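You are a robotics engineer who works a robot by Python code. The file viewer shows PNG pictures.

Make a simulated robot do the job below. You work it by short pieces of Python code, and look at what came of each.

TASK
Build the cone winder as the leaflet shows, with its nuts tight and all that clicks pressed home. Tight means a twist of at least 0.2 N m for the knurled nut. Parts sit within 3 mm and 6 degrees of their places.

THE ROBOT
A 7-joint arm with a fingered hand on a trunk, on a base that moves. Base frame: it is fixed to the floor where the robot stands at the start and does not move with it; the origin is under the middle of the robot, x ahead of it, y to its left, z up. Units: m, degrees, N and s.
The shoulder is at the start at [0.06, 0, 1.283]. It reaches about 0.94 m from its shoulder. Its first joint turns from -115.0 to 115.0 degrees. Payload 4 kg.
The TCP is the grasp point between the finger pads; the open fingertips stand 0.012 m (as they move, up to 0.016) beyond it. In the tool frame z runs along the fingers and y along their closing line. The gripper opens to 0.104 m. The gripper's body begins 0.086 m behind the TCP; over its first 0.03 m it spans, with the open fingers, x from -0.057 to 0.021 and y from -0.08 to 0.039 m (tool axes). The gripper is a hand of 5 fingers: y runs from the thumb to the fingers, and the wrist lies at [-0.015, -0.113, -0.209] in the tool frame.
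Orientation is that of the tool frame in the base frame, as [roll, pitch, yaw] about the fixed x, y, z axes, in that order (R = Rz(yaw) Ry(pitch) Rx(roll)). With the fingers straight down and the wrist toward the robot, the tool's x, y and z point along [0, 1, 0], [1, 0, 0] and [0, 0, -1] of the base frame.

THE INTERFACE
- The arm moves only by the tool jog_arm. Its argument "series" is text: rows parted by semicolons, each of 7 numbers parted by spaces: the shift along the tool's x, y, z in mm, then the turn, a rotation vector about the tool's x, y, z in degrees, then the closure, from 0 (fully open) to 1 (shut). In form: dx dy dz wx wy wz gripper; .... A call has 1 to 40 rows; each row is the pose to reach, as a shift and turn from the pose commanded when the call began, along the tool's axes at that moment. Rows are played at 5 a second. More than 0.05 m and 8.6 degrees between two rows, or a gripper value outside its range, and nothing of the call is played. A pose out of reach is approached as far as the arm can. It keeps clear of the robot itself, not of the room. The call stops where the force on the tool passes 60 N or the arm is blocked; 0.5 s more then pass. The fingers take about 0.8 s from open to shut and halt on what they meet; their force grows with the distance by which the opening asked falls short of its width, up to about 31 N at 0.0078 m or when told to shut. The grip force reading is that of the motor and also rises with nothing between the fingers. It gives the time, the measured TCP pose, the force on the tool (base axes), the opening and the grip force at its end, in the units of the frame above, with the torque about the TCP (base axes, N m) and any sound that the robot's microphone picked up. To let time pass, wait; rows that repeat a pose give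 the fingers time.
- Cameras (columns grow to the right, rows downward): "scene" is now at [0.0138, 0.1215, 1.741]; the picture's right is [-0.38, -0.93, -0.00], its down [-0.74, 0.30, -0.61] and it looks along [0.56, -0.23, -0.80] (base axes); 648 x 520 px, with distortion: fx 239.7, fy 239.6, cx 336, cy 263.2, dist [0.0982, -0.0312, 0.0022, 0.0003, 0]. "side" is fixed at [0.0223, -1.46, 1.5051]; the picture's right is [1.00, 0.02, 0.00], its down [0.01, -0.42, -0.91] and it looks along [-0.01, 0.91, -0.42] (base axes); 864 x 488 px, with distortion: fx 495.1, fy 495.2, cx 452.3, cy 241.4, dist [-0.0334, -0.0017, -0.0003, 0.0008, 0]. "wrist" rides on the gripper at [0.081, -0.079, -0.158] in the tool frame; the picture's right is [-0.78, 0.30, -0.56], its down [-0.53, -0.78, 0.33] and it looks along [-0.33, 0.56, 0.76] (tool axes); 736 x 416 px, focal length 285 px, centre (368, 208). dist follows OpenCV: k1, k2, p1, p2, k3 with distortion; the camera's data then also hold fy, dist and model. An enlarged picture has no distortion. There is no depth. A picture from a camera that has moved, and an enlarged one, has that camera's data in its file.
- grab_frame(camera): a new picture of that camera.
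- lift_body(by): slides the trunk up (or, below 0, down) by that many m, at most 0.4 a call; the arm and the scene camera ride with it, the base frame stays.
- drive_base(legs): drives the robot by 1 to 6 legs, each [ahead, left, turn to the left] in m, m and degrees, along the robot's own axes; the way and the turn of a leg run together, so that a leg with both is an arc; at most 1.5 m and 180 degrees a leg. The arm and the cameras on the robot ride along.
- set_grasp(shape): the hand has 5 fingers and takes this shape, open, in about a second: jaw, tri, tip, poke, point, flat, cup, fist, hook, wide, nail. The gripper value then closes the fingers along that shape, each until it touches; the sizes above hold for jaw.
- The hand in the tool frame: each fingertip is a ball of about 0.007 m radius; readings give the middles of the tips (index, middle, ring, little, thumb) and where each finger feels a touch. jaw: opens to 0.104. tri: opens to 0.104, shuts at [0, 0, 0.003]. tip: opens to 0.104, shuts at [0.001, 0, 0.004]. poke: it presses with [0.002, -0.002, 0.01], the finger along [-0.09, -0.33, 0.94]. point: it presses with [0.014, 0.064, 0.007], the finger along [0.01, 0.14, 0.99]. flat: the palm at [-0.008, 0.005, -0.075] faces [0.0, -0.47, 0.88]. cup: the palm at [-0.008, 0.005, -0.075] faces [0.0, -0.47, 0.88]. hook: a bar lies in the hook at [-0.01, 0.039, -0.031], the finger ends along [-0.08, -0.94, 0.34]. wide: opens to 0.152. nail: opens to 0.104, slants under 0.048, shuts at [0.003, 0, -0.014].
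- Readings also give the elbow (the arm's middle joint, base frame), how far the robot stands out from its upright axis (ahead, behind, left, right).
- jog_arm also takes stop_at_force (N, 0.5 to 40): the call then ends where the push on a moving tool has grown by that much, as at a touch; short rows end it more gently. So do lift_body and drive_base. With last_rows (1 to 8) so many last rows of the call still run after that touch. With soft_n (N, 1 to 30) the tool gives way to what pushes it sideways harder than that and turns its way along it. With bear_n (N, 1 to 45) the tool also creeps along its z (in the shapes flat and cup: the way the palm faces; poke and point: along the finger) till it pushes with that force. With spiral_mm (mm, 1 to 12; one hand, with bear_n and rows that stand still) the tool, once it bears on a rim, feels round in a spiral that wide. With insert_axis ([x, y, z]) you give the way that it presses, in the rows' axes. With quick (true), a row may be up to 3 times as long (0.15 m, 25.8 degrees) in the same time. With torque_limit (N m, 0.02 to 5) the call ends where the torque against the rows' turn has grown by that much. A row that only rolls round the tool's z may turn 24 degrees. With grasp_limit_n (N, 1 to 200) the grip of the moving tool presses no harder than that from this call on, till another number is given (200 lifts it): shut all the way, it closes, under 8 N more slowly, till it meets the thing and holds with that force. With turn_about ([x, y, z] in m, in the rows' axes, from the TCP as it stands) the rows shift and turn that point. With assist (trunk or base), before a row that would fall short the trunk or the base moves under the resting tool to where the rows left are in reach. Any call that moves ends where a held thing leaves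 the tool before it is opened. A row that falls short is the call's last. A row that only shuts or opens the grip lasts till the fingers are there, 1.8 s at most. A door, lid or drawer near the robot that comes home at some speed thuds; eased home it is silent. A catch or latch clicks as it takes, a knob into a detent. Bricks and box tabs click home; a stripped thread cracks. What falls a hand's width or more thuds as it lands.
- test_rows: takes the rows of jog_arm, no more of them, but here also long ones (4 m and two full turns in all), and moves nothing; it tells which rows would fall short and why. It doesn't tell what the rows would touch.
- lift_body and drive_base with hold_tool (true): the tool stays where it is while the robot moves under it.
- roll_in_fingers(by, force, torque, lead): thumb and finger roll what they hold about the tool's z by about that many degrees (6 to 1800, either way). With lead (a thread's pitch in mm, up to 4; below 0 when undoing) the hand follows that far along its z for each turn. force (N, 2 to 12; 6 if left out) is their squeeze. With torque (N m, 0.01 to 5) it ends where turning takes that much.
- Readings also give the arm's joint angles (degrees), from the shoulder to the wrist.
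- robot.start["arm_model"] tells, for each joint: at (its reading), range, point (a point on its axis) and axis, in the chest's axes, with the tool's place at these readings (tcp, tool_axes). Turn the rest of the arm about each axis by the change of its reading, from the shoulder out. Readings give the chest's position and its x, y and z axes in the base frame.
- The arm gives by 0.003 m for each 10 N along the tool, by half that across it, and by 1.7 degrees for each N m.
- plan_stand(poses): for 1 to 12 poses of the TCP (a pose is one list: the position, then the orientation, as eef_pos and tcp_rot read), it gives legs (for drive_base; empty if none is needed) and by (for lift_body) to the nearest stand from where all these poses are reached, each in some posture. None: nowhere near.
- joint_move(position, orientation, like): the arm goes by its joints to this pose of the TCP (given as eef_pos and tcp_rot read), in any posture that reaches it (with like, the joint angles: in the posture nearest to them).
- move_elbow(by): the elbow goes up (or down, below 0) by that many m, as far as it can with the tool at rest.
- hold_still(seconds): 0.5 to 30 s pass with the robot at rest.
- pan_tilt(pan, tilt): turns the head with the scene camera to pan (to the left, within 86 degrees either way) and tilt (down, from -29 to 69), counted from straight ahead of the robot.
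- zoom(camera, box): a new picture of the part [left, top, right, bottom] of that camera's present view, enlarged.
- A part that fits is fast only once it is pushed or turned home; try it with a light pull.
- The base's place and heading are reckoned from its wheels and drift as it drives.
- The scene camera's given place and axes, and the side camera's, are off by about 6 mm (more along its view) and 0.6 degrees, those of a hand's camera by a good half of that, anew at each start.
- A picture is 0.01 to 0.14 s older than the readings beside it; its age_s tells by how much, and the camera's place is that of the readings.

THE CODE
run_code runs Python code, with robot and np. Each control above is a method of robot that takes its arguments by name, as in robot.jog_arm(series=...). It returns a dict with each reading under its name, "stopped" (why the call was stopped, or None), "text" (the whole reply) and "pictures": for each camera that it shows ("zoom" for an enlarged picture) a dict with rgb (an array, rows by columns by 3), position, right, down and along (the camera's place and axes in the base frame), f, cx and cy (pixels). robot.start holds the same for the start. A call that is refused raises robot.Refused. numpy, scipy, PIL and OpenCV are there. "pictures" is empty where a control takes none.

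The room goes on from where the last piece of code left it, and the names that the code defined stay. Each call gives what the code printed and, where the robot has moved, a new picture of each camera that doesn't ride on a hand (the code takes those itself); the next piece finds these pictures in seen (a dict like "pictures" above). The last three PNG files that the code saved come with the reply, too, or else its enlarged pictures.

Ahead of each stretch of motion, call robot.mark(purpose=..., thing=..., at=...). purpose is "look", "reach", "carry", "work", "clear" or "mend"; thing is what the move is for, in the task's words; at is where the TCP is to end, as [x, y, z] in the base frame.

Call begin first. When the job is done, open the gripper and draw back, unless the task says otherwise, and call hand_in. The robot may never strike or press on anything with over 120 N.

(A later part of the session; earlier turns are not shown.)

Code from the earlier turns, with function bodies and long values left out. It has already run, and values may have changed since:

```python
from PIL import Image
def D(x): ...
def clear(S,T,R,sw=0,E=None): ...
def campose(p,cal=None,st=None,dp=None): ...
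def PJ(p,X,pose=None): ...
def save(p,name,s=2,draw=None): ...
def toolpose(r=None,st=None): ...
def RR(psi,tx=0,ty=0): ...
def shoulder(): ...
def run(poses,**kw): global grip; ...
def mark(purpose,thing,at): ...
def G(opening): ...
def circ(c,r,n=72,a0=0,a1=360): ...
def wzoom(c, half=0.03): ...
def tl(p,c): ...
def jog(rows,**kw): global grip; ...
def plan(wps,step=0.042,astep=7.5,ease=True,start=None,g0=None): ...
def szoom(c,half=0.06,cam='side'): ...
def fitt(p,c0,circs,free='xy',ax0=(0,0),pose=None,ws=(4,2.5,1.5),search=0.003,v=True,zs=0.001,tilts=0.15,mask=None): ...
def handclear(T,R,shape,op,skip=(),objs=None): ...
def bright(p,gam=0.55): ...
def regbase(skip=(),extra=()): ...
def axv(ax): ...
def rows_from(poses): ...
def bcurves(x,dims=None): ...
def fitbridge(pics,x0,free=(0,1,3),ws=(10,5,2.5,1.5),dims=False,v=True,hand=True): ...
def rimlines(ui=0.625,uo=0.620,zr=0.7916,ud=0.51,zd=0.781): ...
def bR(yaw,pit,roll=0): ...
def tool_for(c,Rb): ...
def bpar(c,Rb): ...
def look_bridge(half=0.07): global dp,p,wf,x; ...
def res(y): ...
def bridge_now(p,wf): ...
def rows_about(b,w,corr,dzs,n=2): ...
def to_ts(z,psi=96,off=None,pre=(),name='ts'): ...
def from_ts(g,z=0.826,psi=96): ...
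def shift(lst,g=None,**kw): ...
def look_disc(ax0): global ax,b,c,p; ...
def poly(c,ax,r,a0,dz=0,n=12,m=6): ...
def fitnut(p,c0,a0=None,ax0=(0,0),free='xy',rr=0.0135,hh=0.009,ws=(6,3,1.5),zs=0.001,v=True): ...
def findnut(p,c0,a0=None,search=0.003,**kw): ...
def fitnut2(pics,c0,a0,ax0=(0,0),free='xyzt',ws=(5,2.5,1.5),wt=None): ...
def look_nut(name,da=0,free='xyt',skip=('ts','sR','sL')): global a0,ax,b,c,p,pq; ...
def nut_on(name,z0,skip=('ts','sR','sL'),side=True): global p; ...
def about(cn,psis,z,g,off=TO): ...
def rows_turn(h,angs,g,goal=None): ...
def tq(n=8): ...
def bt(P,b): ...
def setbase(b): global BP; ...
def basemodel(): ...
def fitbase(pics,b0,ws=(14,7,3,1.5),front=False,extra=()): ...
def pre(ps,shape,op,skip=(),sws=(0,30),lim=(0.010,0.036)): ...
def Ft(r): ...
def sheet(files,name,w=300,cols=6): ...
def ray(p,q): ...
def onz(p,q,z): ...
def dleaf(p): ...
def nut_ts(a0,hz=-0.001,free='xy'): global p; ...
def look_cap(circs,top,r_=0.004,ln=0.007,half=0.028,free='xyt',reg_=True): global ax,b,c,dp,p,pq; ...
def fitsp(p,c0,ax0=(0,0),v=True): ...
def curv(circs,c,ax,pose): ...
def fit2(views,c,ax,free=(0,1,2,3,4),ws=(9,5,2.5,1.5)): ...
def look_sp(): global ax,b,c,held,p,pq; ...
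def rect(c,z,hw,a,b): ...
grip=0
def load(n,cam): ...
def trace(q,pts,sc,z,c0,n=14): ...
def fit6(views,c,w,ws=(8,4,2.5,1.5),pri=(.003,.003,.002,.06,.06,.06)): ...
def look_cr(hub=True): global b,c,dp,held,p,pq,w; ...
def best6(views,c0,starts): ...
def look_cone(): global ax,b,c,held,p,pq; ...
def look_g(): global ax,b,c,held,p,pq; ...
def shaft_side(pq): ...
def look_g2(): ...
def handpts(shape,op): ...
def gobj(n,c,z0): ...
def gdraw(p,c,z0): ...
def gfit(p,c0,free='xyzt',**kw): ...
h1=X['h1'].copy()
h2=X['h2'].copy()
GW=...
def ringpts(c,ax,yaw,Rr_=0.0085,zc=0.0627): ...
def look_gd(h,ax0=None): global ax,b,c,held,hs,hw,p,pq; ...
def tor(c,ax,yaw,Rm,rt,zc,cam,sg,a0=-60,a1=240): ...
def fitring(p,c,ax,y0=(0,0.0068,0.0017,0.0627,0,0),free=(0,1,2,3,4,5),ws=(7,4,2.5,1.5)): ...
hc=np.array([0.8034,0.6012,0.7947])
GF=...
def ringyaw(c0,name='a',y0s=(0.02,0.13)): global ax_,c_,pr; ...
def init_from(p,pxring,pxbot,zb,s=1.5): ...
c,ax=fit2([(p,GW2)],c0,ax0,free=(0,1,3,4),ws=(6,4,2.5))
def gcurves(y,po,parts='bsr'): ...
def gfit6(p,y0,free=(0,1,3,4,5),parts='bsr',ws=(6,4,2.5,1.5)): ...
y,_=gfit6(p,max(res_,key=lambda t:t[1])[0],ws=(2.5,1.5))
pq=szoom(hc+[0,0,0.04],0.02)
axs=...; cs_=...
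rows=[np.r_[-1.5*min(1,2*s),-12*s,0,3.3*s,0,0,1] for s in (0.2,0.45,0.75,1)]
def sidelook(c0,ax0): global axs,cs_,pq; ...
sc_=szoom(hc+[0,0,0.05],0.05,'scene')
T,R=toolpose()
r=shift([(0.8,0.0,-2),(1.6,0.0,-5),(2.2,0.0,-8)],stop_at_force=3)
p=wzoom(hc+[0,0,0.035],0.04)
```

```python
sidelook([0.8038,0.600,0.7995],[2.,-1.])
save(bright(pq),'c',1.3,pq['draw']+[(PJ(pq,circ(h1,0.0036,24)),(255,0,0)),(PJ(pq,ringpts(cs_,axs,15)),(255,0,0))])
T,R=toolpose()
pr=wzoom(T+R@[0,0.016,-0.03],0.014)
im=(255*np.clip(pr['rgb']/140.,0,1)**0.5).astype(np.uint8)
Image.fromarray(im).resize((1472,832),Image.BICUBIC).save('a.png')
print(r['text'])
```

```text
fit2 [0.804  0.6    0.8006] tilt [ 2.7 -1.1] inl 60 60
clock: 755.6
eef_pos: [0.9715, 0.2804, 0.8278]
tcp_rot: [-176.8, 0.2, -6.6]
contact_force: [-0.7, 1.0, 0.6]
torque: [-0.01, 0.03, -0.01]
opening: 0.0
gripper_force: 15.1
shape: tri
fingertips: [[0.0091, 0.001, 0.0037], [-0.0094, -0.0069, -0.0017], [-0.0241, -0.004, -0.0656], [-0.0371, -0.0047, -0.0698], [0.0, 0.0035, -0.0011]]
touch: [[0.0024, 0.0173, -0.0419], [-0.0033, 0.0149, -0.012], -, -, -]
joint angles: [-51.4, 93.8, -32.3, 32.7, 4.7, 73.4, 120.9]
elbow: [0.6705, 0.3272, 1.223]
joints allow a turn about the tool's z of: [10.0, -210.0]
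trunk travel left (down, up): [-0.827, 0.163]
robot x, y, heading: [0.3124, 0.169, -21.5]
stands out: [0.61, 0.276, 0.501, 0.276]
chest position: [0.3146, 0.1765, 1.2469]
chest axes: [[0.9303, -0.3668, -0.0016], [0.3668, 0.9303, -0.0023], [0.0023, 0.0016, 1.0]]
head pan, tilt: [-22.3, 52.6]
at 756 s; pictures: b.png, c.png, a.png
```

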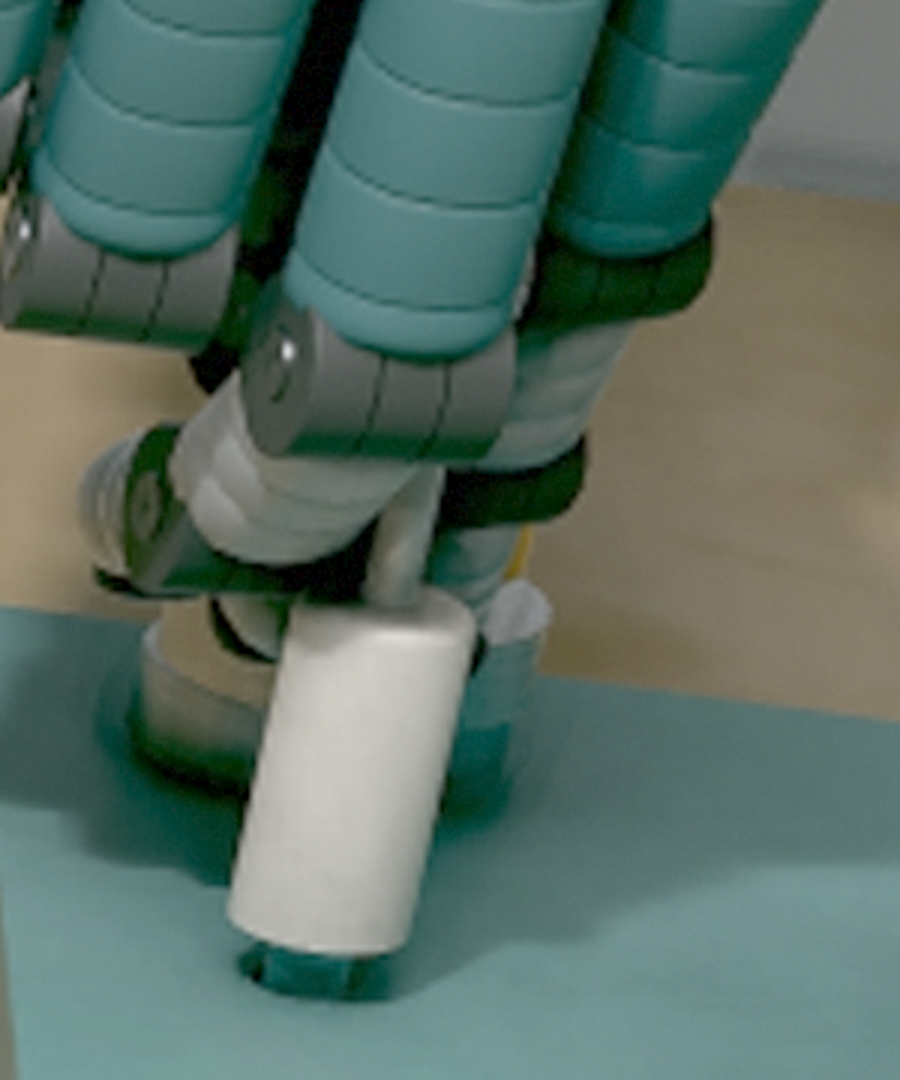

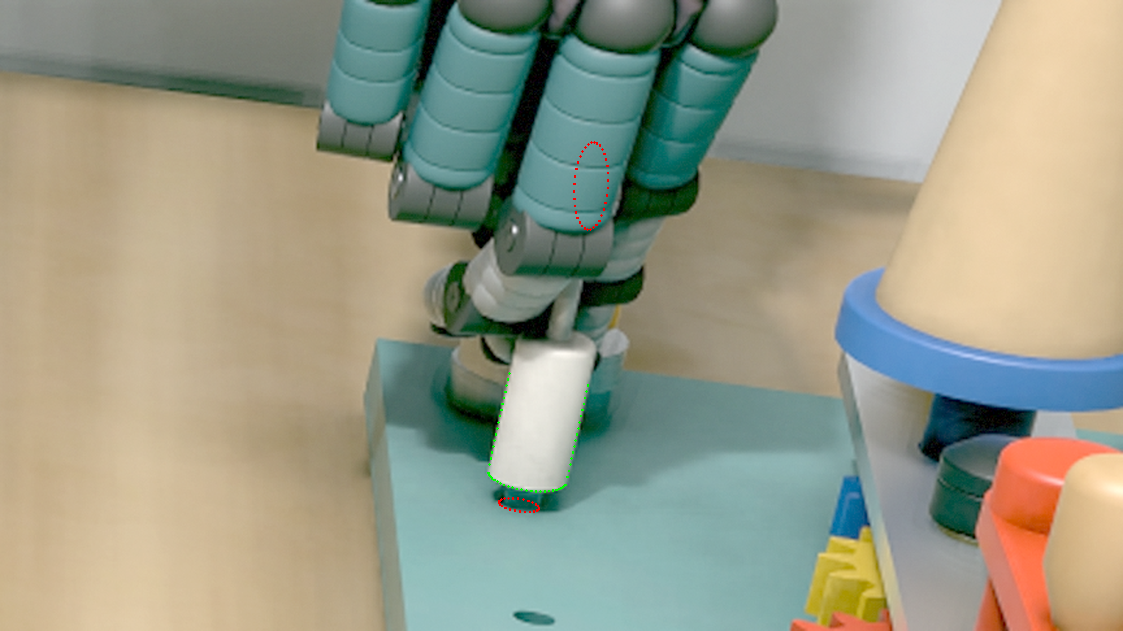

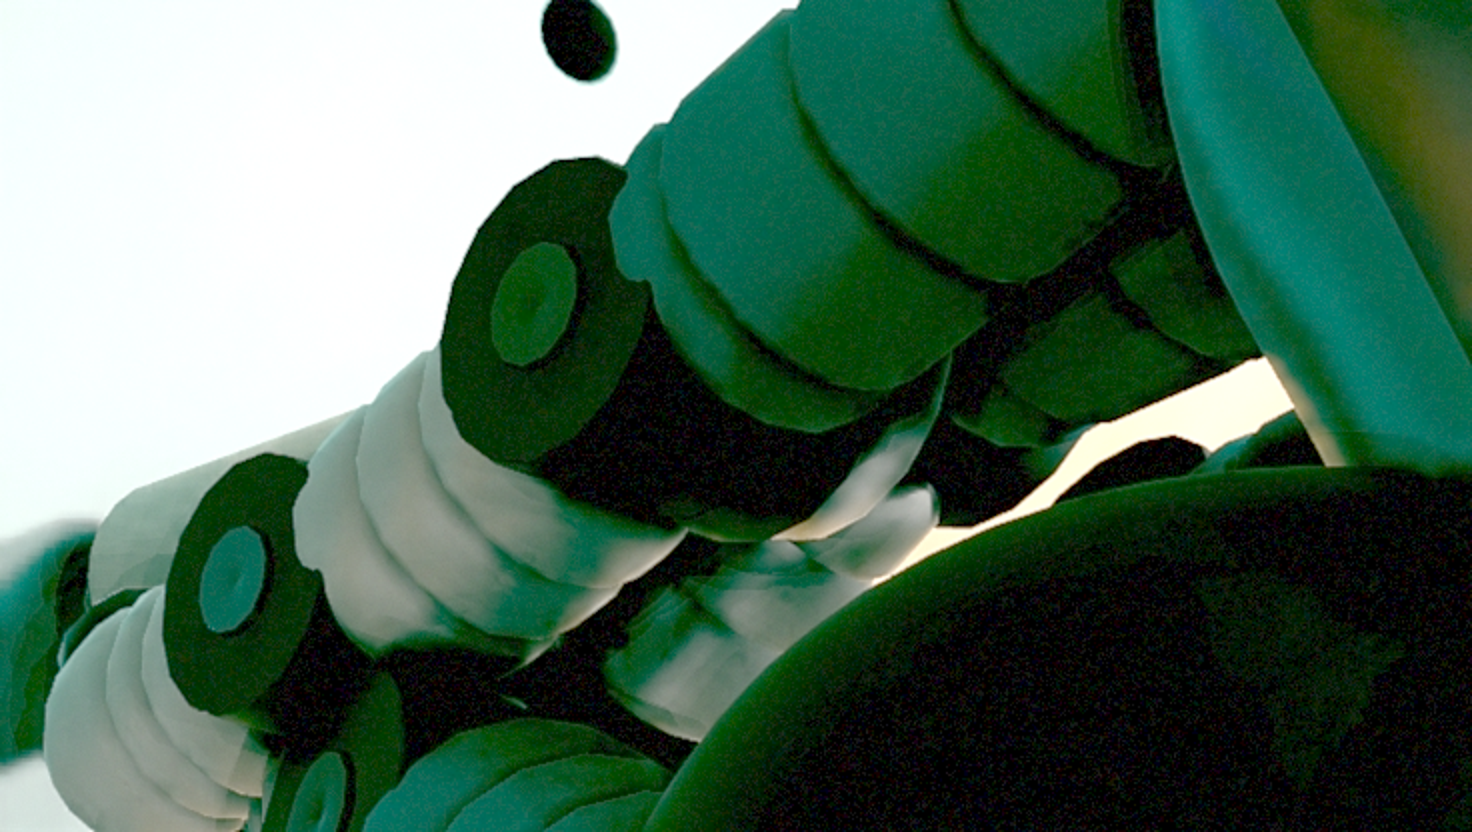

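```python
T,R=toolpose()
mark('mend','yarn guide',T+[0.0008,0.0015,-0.011])
r=shift([(0.3,0.5,2),(0.6,1.0,4.2),(0.8,1.5,6.5),(0.8,1.5,8.5),(0.8,1.5,10.5),(0.8,1.5,12)],stop_at_force=5)
print(r['fingertips'])
sidelook([0.8037,0.600,0.795],[1.,0.])
T,R=toolpose()
pr=wzoom(T+R@[0,0.016,-0.03],0.014)
im=(255*np.clip(pr['rgb']/140.,0,1)**0.5).astype(np.uint8)
Image.fromarray(im).resize((1104,624),Image.BICUBIC).save('a.png')
```

```text
t758.1 stop=stopped in row 6: the force on the tool changed by as much as was asked; the commanded pose now lies on the row's line, as far along as the tool got TCP [0.7957 0.6209 0.8183] psi -75.0 tilt [ 3.1 -0.4] F [-2.4 -0.2  1.2] tq [0.06, 0.19, -0.05] open 0.0 gf 12.6
   q [-50.8, 95.6, -32.2, 29.9, 4.7, 74.5, 121.3] elbow [0.504 0.548 1.215] chest z 1.2469 L 0.677 leaf 0.016 shelf 0.248 cam 0.222 tips [0.0092, 0.0015, 0.0038] [-0.0003, 0.0035, -0.0002]
    {'touch': [[0.0032, 0.0154, -0.0413], [-0.0043, 0.0145, -0.0063], None, None, None], "joints allow a turn about the tool's z of": [10.0, -210.0], 'heard': 'snap', 'stopped in row 6': "the force on the tool changed by as much as was asked; the commanded pose now lies on the row's line, as far along as the tool got"}
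[[0.0092, 0.0015, 0.0038], [-0.01, -0.0076, -0.0021], [-0.025, -0.0052, -0.0634], [-0.0361, -0.0057, -0.0682], [-0.0003, 0.0035, -0.0002]]
fit2 [0.8035 0.6    0.7952] tilt [ 4.5 -0.4] inl 60 60
at 759 s; pictures: scene, side, b.png, a.png
```

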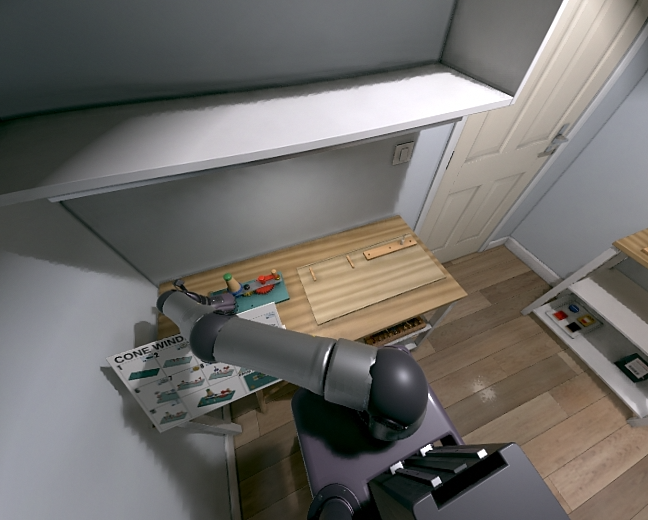

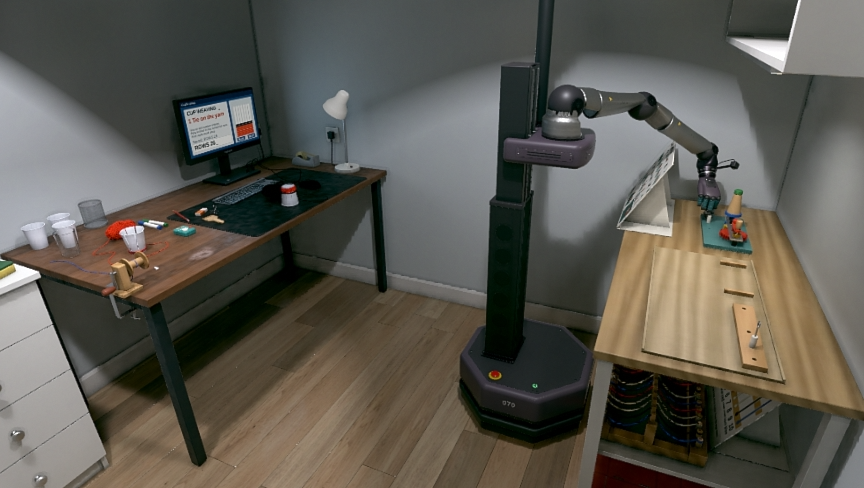

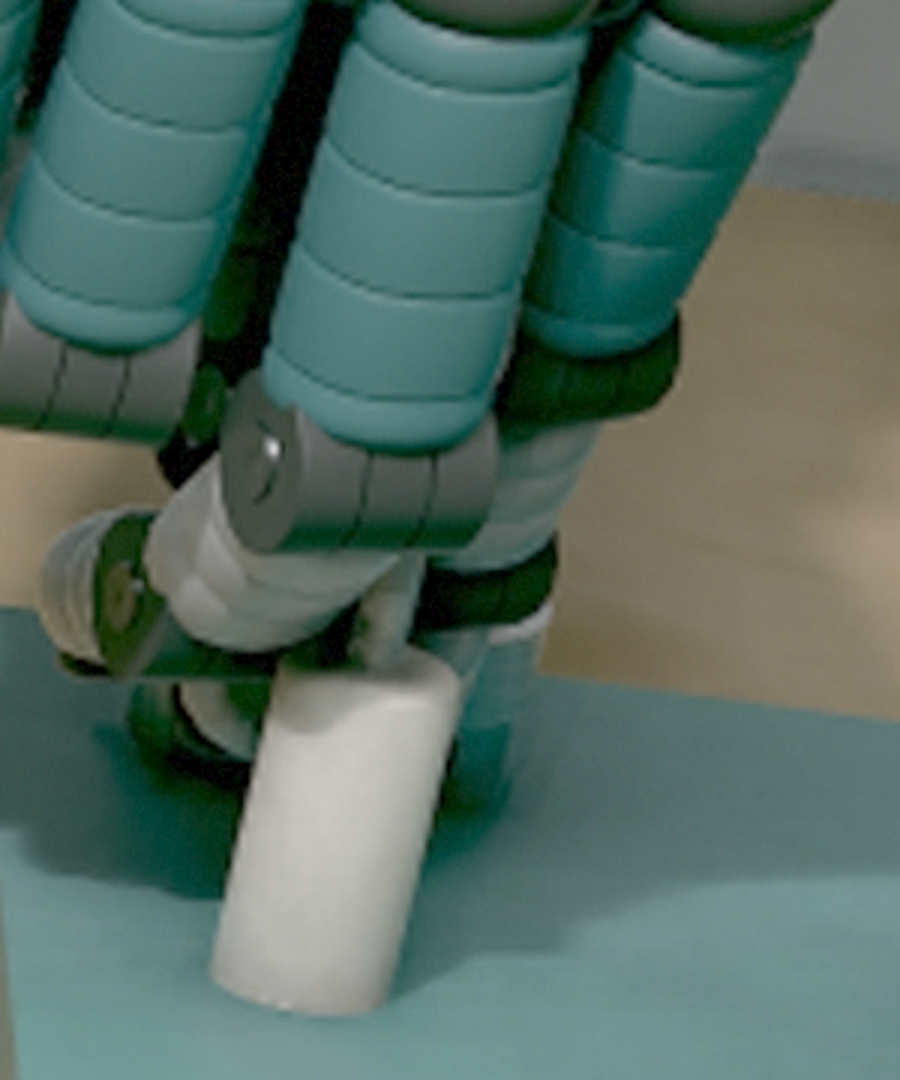

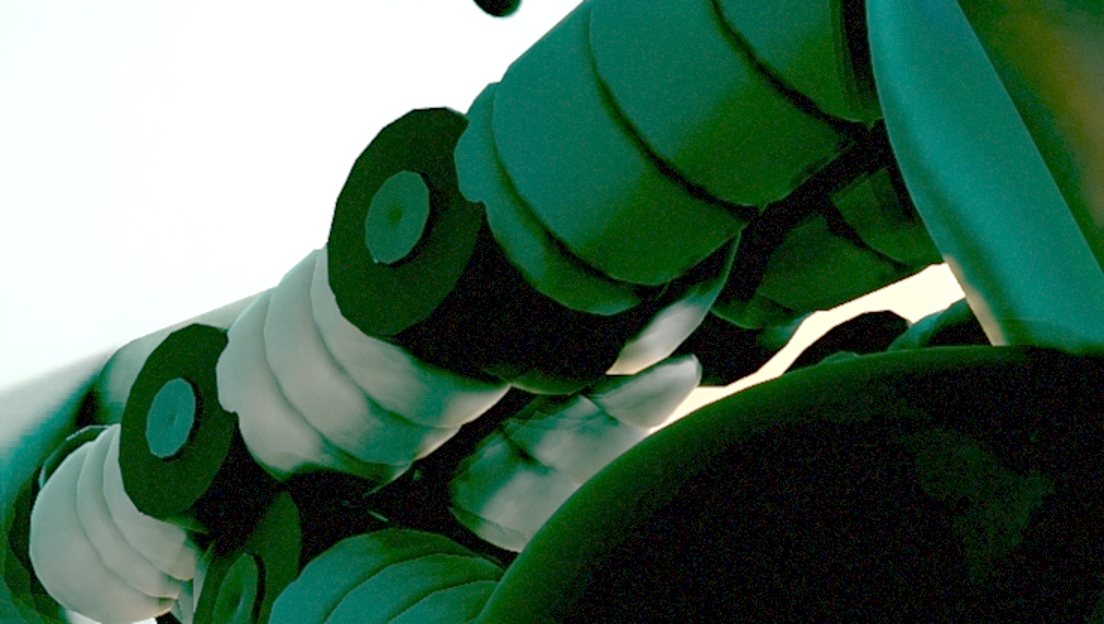

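```python
T,R=toolpose()
mark('mend','yarn guide',T+R@[0.0015,-0.004,-0.002])
rows=[np.r_[1.5*s,-4*s,-2*s,1.5*s,-2*s,0,1] for s in (0.35,0.7,1,1,1)]
r=jog(rows,stop_at_force=6)
print(r['fingertips'])
sidelook([0.8037,0.600,0.795],[3.,0.])
```

```text
t761.0 stop=stopped in row 5: the force on the tool changed by as much as was asked; the commanded pose now lies on the row's line, as far along as the tool got TCP [0.7964 0.6215 0.8205] psi -75.1 tilt [ 4.1 -1.8] F [-2.8 -0.2  1.6] tq [0.02, -0.04, -0.1] open 0.0 gf 19.8
   q [-49.8, 95.8, -31.4, 28.6, 5.1, 75.7, 120.0] elbow [0.507 0.545 1.212] chest z 1.2469 L 0.679 leaf 0.020 shelf 0.247 cam 0.227 tips [0.0086, 0.001, 0.0039] [-0.0005, 0.0028, -0.0005]
    {'mean force': [-6.1, -0.44, -0.87], 'touch': [[0.0018, 0.0149, -0.0403], [-0.0033, 0.0164, -0.0143], None, None, None], "joints allow a turn about the tool's z of": [10.0, -120.0], 'stopped in row 5': "the force on the tool changed by as much as was asked; the commanded pose now lies on the row's line, as far along as the tool got"}
[[0.0086, 0.001, 0.0039], [-0.0096, -0.0071, -0.0017], [-0.0255, -0.0061, -0.0613], [-0.0362, -0.0059, -0.0669], [-0.0005, 0.0028, -0.0005]]
fit2 [0.8036 0.6    0.7951] tilt [3.1 0. ] inl 59 59
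at 762 s; pictures: scene, side, b.png
```

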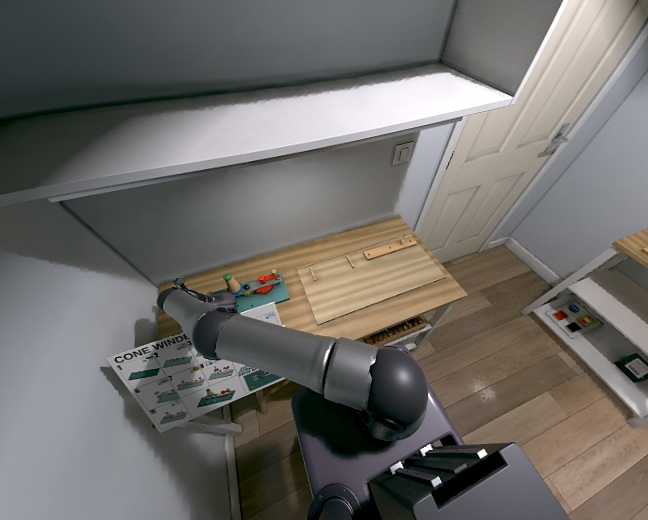

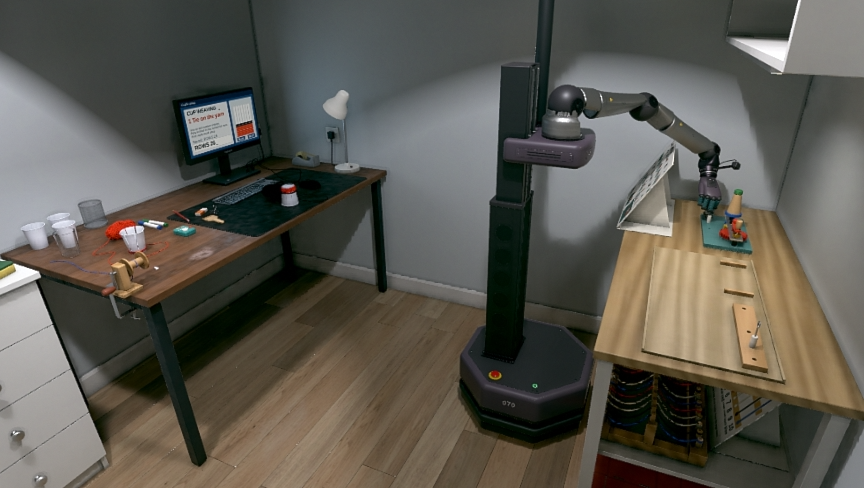

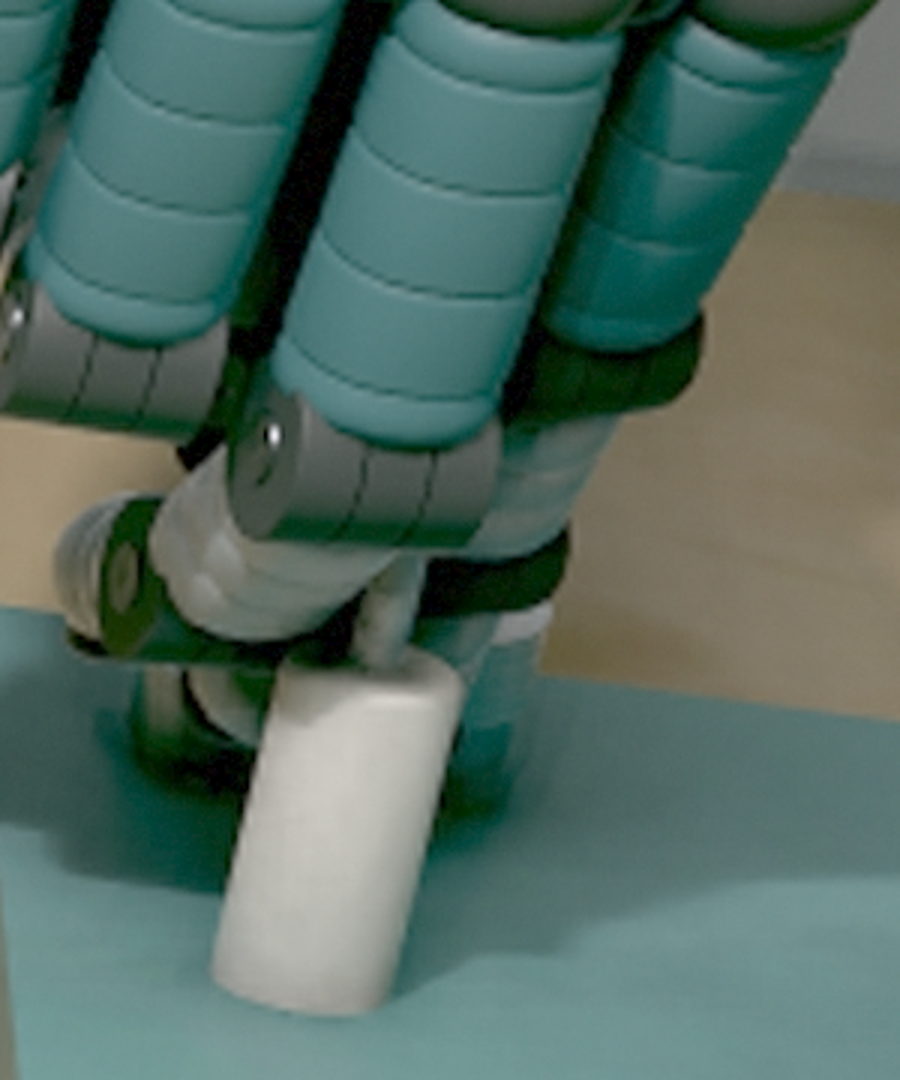

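```python
T,R=toolpose();dp=regbase(('ts','sR','sL'))
pw=wzoom(h2,0.02);pw['dp']=dp
h2w,_=fitt(pw,h2+[-0.0005,0.0014,0],[(0.0036,0)],'xy',search=0.003)
hh=h2w+(h1-h2);print(h2w,hh)
pr=wzoom(T+R@[0,0.016,-0.03],0.014);pr['dp']=dp
print('axis in tool',tl(pr,hh),tl(pr,hh+[0,0,0.0628]))
im=Image.fromarray((255*np.clip(pr['rgb']/120.,0,1)**0.5).astype(np.uint8)).resize((1472,832),Image.BICUBIC)
im.save('b.png')
d=ImageDraw.Draw(im);po=campose(pr)
for yw,col in ((-15,(255,0,0)),(15,(255,255,0)),(45,(0,255,255)),(75,(255,0,255))):
    for q in PJ(pr,tor(hh,(0,0),np.radians(yw),0.0069,0.0015,0.0628,po[0],1,-90,270),po)*2: d.ellipse([q[0]-2,q[1]-2,q[0]+2,q[1]+2],fill=col)
for q in PJ(pr,circ(hh,0.007,36),po)*2: d.ellipse([q[0]-2,q[1]-2,q[0]+2,q[1]+2],fill=(255,0,0))
im.save('a.png')
```

```text
reg dp [ 0.3  -1.89 -0.39] [ 0.02   0.008 -0.007] n 104 inl 104 med 0.13
fit [0.8025 0.5394 0.7947] tilt [0. 0.] r [0.0036] n 48 inl 48 moved [-0.5  -0.17  0.  ]
[0.8025 0.5394 0.7947] [0.8027 0.6013 0.7947]
axis in tool [-0.0001  0.0236  0.0246] [-0.0021  0.019  -0.038 ]
at 765 s; pictures: b.png, a.png
```

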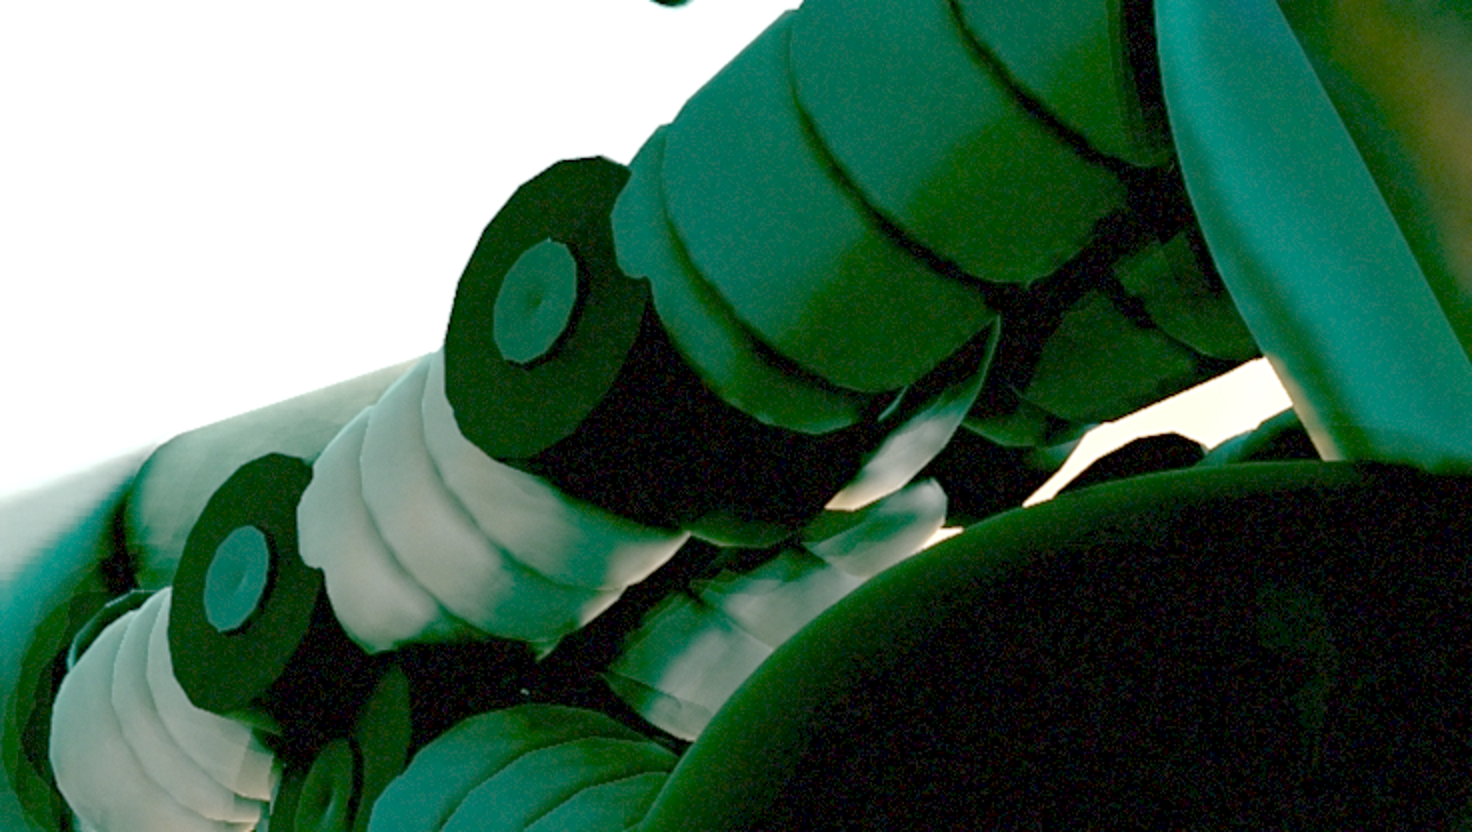

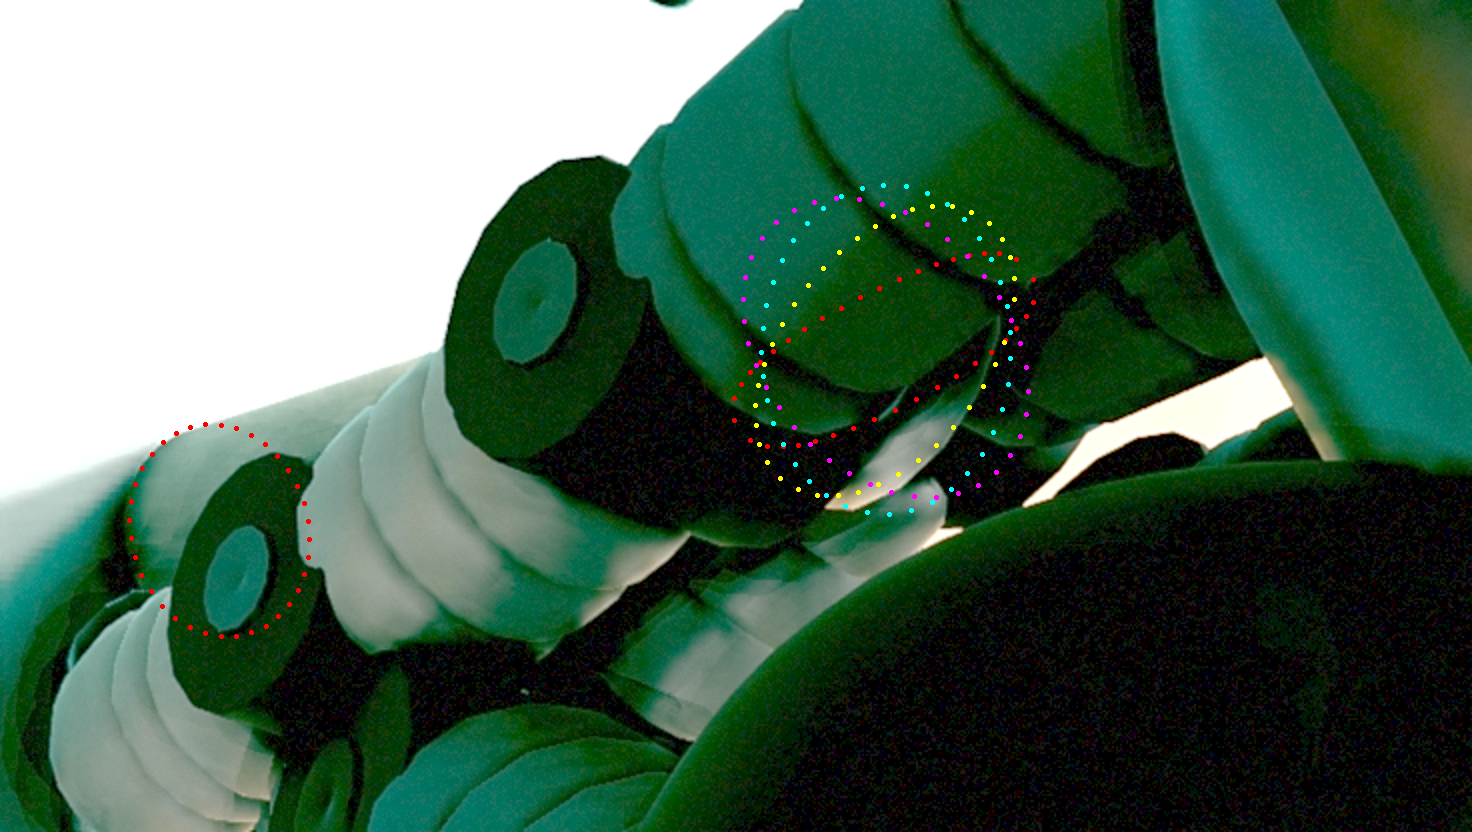

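```python
T,R=toolpose()
yd=R[:,1]*[1,1,0];yd/=np.linalg.norm(yd);xd=R[:,0]*[1,1,0];xd/=np.linalg.norm(xd)
def hv(x,y,up): return R.T@(xd*x+yd*y+np.array([0,0,up]))
mark('mend','yarn guide',T+R@hv(-1.3,-14,4)/1000)
rows=[np.r_[hv(-1.3*min(1,3*s),-14*s,4*s*s),2.5*s,0.6*min(1,3*s),0,1] for s in (0.15,0.35,0.57,0.8,1)]
r=jog(rows,stop_at_force=10)
print(r['fingertips'])
sidelook([0.8037,0.600,0.795],[3.,0.])
p=wzoom(hc+[0,0,0.035],0.04);save(bright(p),'a',1.3)
```

```text
t767.0 stop=None TCP [0.7917 0.6355 0.8247] psi -75.1 tilt [ 6.5 -1. ] F [-0.  -0.2  0.4] tq [0.01, -0.04, -0.01] open 0.0 gf 19.9
   q [-50.7, 94.1, -30.5, 30.6, 6.0, 73.7, 120.2] elbow [0.504 0.55  1.226] chest z 1.2469 L 0.676 leaf 0.026 shelf 0.239 cam 0.220 tips [0.0077, -0.001, 0.0032] [-0.0009, 0.0044, -0.0012]
    {"joints allow a turn about the tool's z of": [10.0, -210.0]}
[[0.0077, -0.001, 0.0032], [-0.0096, -0.0075, -0.0035], [-0.025, -0.0051, -0.063], [-0.0357, -0.0059, -0.0678], [-0.0009, 0.0044, -0.0012]]
fit2 [0.8037 0.6    0.7948] tilt [ 0.8 -0. ] inl 60 60
at 768 s; pictures: scene, side, b.png, a.png
```

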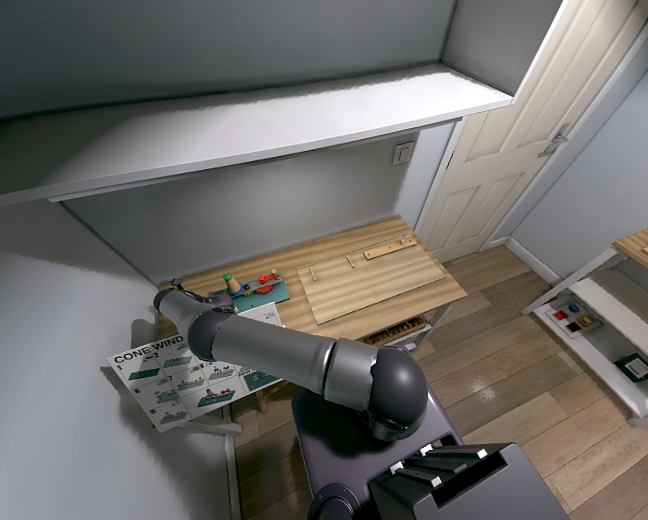

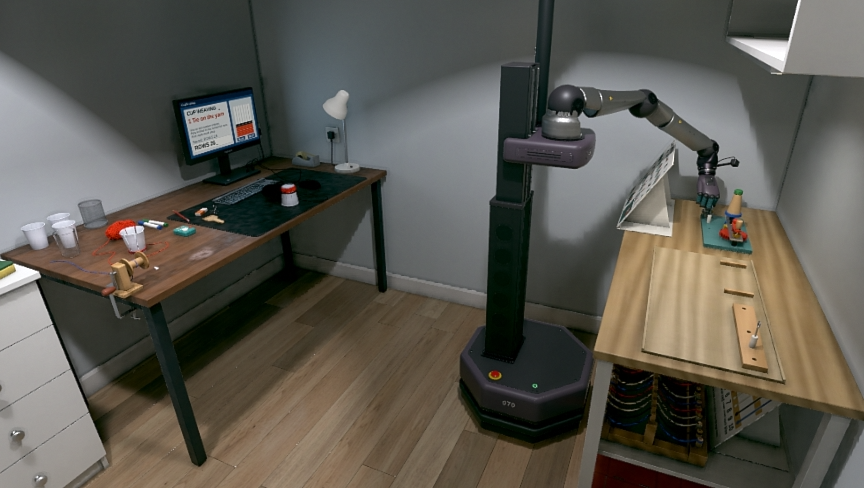

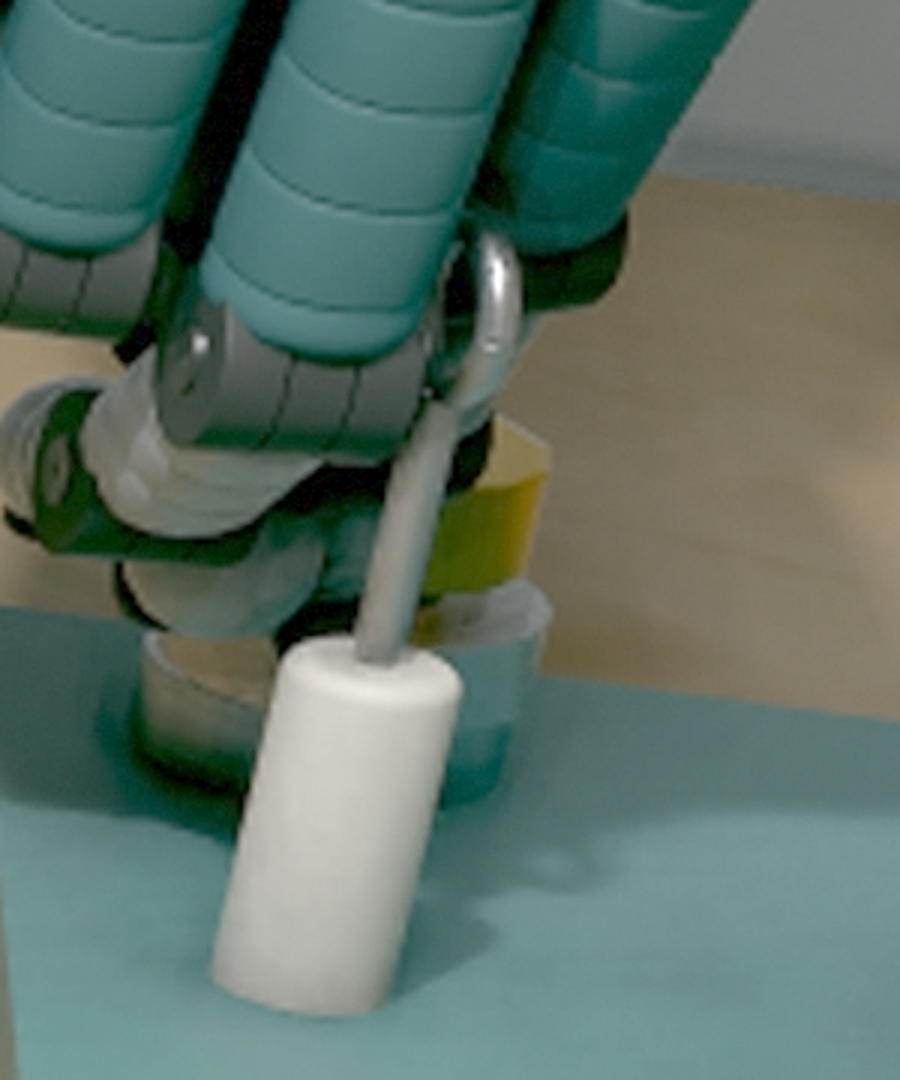

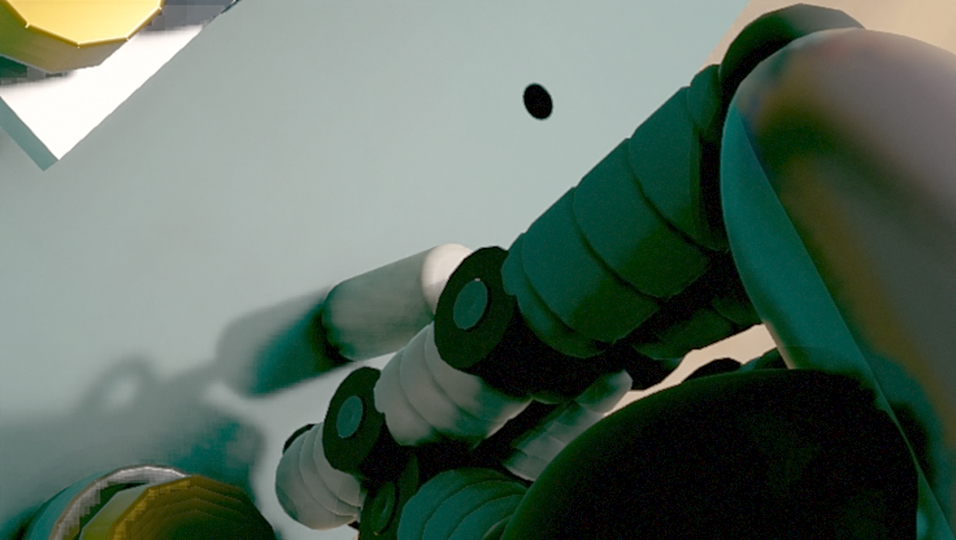

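```python
T,R=toolpose();g_=G(0.030)
ha=np.array([0.8015,0.6012,0.7926])   # hole in the arm's reckoning
R_=RR(-60,4,0);ez=0.884
e=np.array([ha[0],ha[1],ez])-R_@np.array([0.0005,0,0])
a=[T-0.002*yd+[0,0,0.008],T-0.003*yd+[0,0,0.026],T-0.002*yd+[0,0,0.05]]
ps=[(t,R,1) for t in a]+plan([(0.796,0.622,0.892,-69,0.85,5,0),(*e,-60,g_,4,0)],start=(a[-1],R),g0=1,step=0.02,astep=5)
for t,R2,g in ps: print(np.round(t,4),round(g,2),handclear(t,R2,'tri',0.104*(1-g))[0],np.round(clear(shoulder(),t,R2,-45),3))
t=np.array([ha[0],ha[1],0.819]);print('grip pose',handclear(t,R_,'tri',0.030),clear(shoulder(),t,R_,-45),clear(shoulder(),t,RR(-78,4,0),-45))
mark('mend','yarn guide',e)
r=run(ps)
def lookg(c0,yaw0s=(0.1,0.3),parts='btwsr',free=(0,1,2,5),ax0=(0,0),srch=0.004,name='a'):
    global p,y,c,ax
    p=wzoom(c0+[0,0,0.035],0.032)
    c1=np.array(c0,float)
    if srch: c1,_=fitt(p,c0,GF if 'w' in parts else GW,'xy',ax0=ax0,search=srch,v=False)
    rs=[gfit6(p,np.r_[c1,ax0,y0],free=free,parts=parts,ws=(9,6,4,2.5,1.5)) for y0 in yaw0s]
    y,_=gfit6(p,max(rs,key=lambda t:t[1])[0],free=free,parts=parts,ws=(2.5,1.5));c,ax=y[:3].copy(),y[3:5].copy()
    print('tool',tl(p,c),'at balls',tl(p,c+0.0225*axv(ax)));save(bright(p),name,1.5,p['draw'])
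lookg(ha)
```

```text
[0.7912 0.6374 0.8327] 1 (np.float64(5.2), 'nutT', 'thumb') [0.674 0.025 0.248 0.218]
[0.7909 0.6384 0.8507] 1 (np.float64(18.8), 'nutT', 'index') [0.67  0.039 0.235 0.216]
[0.7912 0.6374 0.8747] 1 (np.float64(40.8), 'cone2', 'index') [0.663 0.059 0.218 0.216]
[0.7928 0.6327 0.8828] 0.95 (np.float64(37.2), 'cone2', 'index') [0.657 0.064 0.212 0.213]
[0.7959 0.6225 0.892 ] 0.85 (np.float64(32.4), 'cone2', 'index') [0.644 0.068 0.206 0.208]
[0.7985 0.6123 0.8912] 0.78 (np.float64(26.7), 'cone2', 'index') [0.633 0.066 0.207 0.202]
[0.8003 0.6044 0.8872] 0.73 (np.float64(22.8), 'cone2', 'index') [0.625 0.061 0.209 0.196]
[0.8011 0.6009 0.884 ] 0.71 (np.float64(21.5), 'cone2', 'index') [0.622 0.058 0.211 0.194]
grip pose [(np.float64(11.7), 'plat', 'index'), (np.float64(16.8), 'cone3', 'index'), (np.float64(20.4), 'bridge', 'index')] (np.float64(0.6405558947217135), np.float64(0.008884224044039574), np.float64(0.25279540753928476), np.float64(0.20034831383310014)) (np.float64(0.6693978756328784), np.float64(0.01797087947236476), np.float64(0.25190713362007594), np.float64(0.23151047678736306))
t770.6 stop=None TCP [0.8013 0.5999 0.8842] psi -59.9 tilt [4.2 0.1] F [-0.3  0.5  0.2] tq [0.0, -0.01, 0.0] open 0.0305 gf 0.0
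   q [-55.6, 80.0, -32.0, 55.3, 0.3, 56.7, 106.5] elbow [0.478 0.562 1.308] chest z 1.2469 L 0.621 leaf 0.063 shelf 0.195 cam 0.194 tips [0.0079, 0.0225, 0.0041] [-0.0002, -0.0228, 0.0027]
    {"joints allow a turn about the tool's z of": [40.0, -100.0]}
guide [0.8015 0.6018 0.7921] tilt [0. 0.] yaw 6.3 inl 147 175
guide [0.8014 0.6016 0.7917] tilt [0. 0.] yaw 20.8 inl 199 211
guide [0.8014 0.6016 0.7917] tilt [0. 0.] yaw 20.8 inl 199 211
tool [0.0009 0.0068 0.0915] at balls [0.0009 0.0052 0.069 ]
at 771 s; pictures: scene, side, a.png
```

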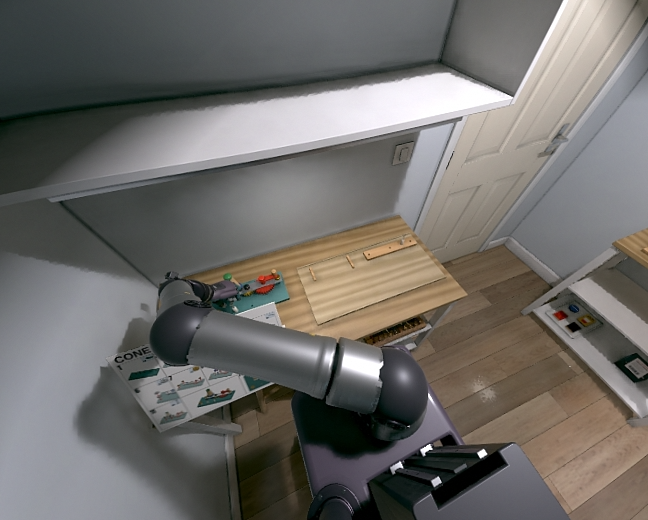

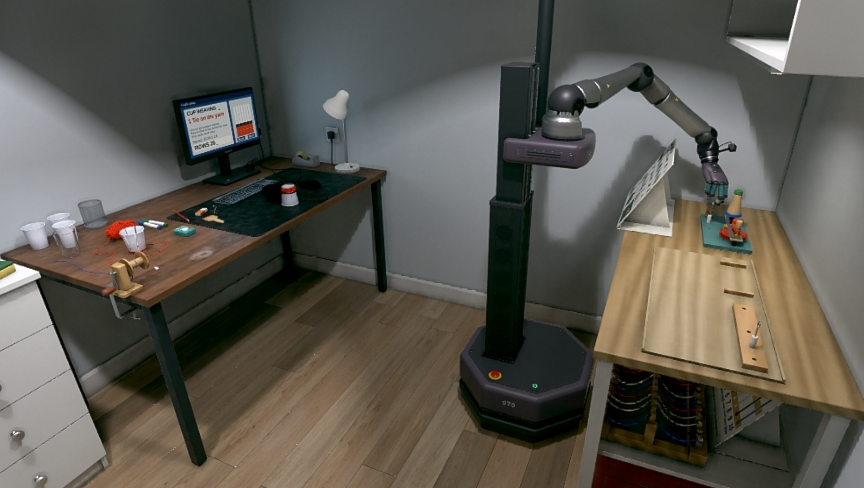

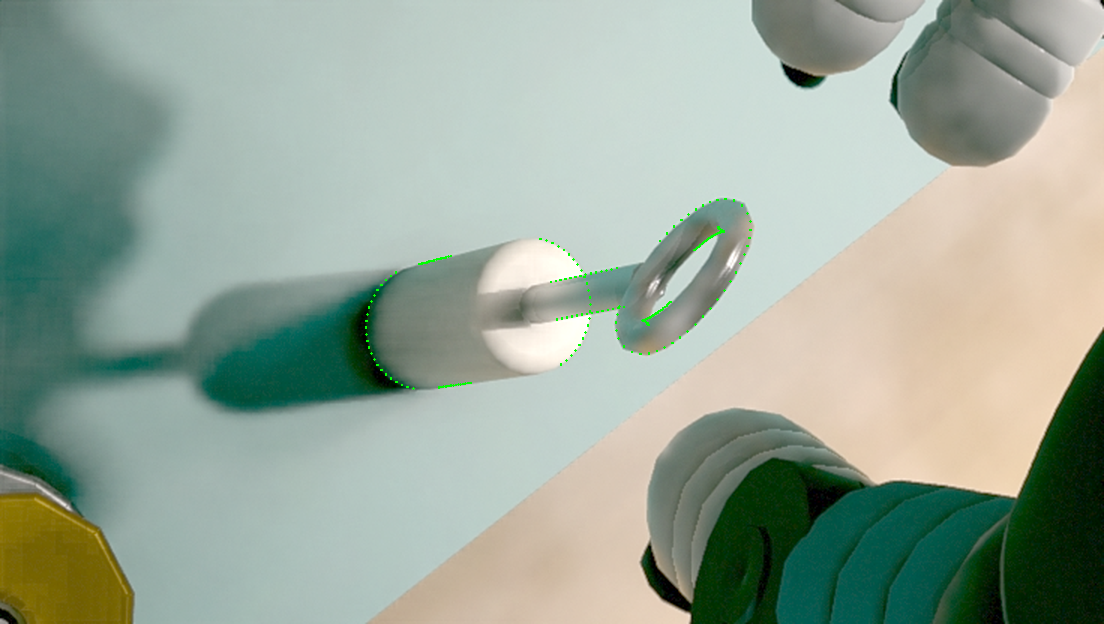

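```python
T,R=toolpose()
Pw=T+R@tl(p,c+0.0215*axv(ax));Rn=RR(-57,5,0);Tn=Pw-Rn@np.array([0.0003,0,0.003]);print(Tn,clear(shoulder(),Tn,Rn,-45),handclear(Tn,Rn,'tri',0.030))
ps=plan([(Tn[0],Tn[1],T[2]-0.02,-58,grip,4.6,0),(*Tn,-57,grip,5,0)],step=0.022)
mark('mend','yarn guide',Tn)
r=run(ps,stop_at_force=3)
lookg(c,yaw0s=(0.36,))
s2=szoom([0.68,0.65,1.04],0.10);save(bright(s2),'c',1.0,[(PJ(s2,np.array([[0.642,v_,1.044] for v_ in np.arange(0.45,0.86,0.05)])),(255,0,0))])
```

```text
[0.8021 0.5999 0.817 ] (np.float64(0.6350817707232747), np.float64(0.008605687504107035), np.float64(0.2517917200692198), np.float64(0.19714409954051262)) [(np.float64(9.0), 'plat', 'index'), (np.float64(14.1), 'cone3', 'index'), (np.float64(17.3), 'bridge', 'index')]
t773.8 stop=None TCP [0.8032 0.5997 0.8158] psi -57.1 tilt [ 5.  -0.2] F [-0.5 -0.4  0.1] tq [-0.01, -0.02, -0.02] open 0.0304 gf 0.1
   q [-53.8, 88.2, -30.7, 49.7, 0.4, 52.9, 106.8] elbow [0.489 0.561 1.259] chest z 1.2469 L 0.637 leaf 0.015 shelf 0.233 cam 0.199 tips [0.0079, 0.0225, 0.0041] [-0.0002, -0.0228, 0.0027]
    {"joints allow a turn about the tool's z of": [30.0, -190.0]}
guide [0.8015 0.6013 0.7923] tilt [0. 0.] yaw 20.5 inl 209 219
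guide [0.8015 0.6013 0.7923] tilt [0. 0.] yaw 20.5 inl 209 219
tool [0.001  0.0012 0.0225] at balls [ 0.001  -0.0008  0.0001]
at 774 s; pictures: scene, side, a.png, c.png
```

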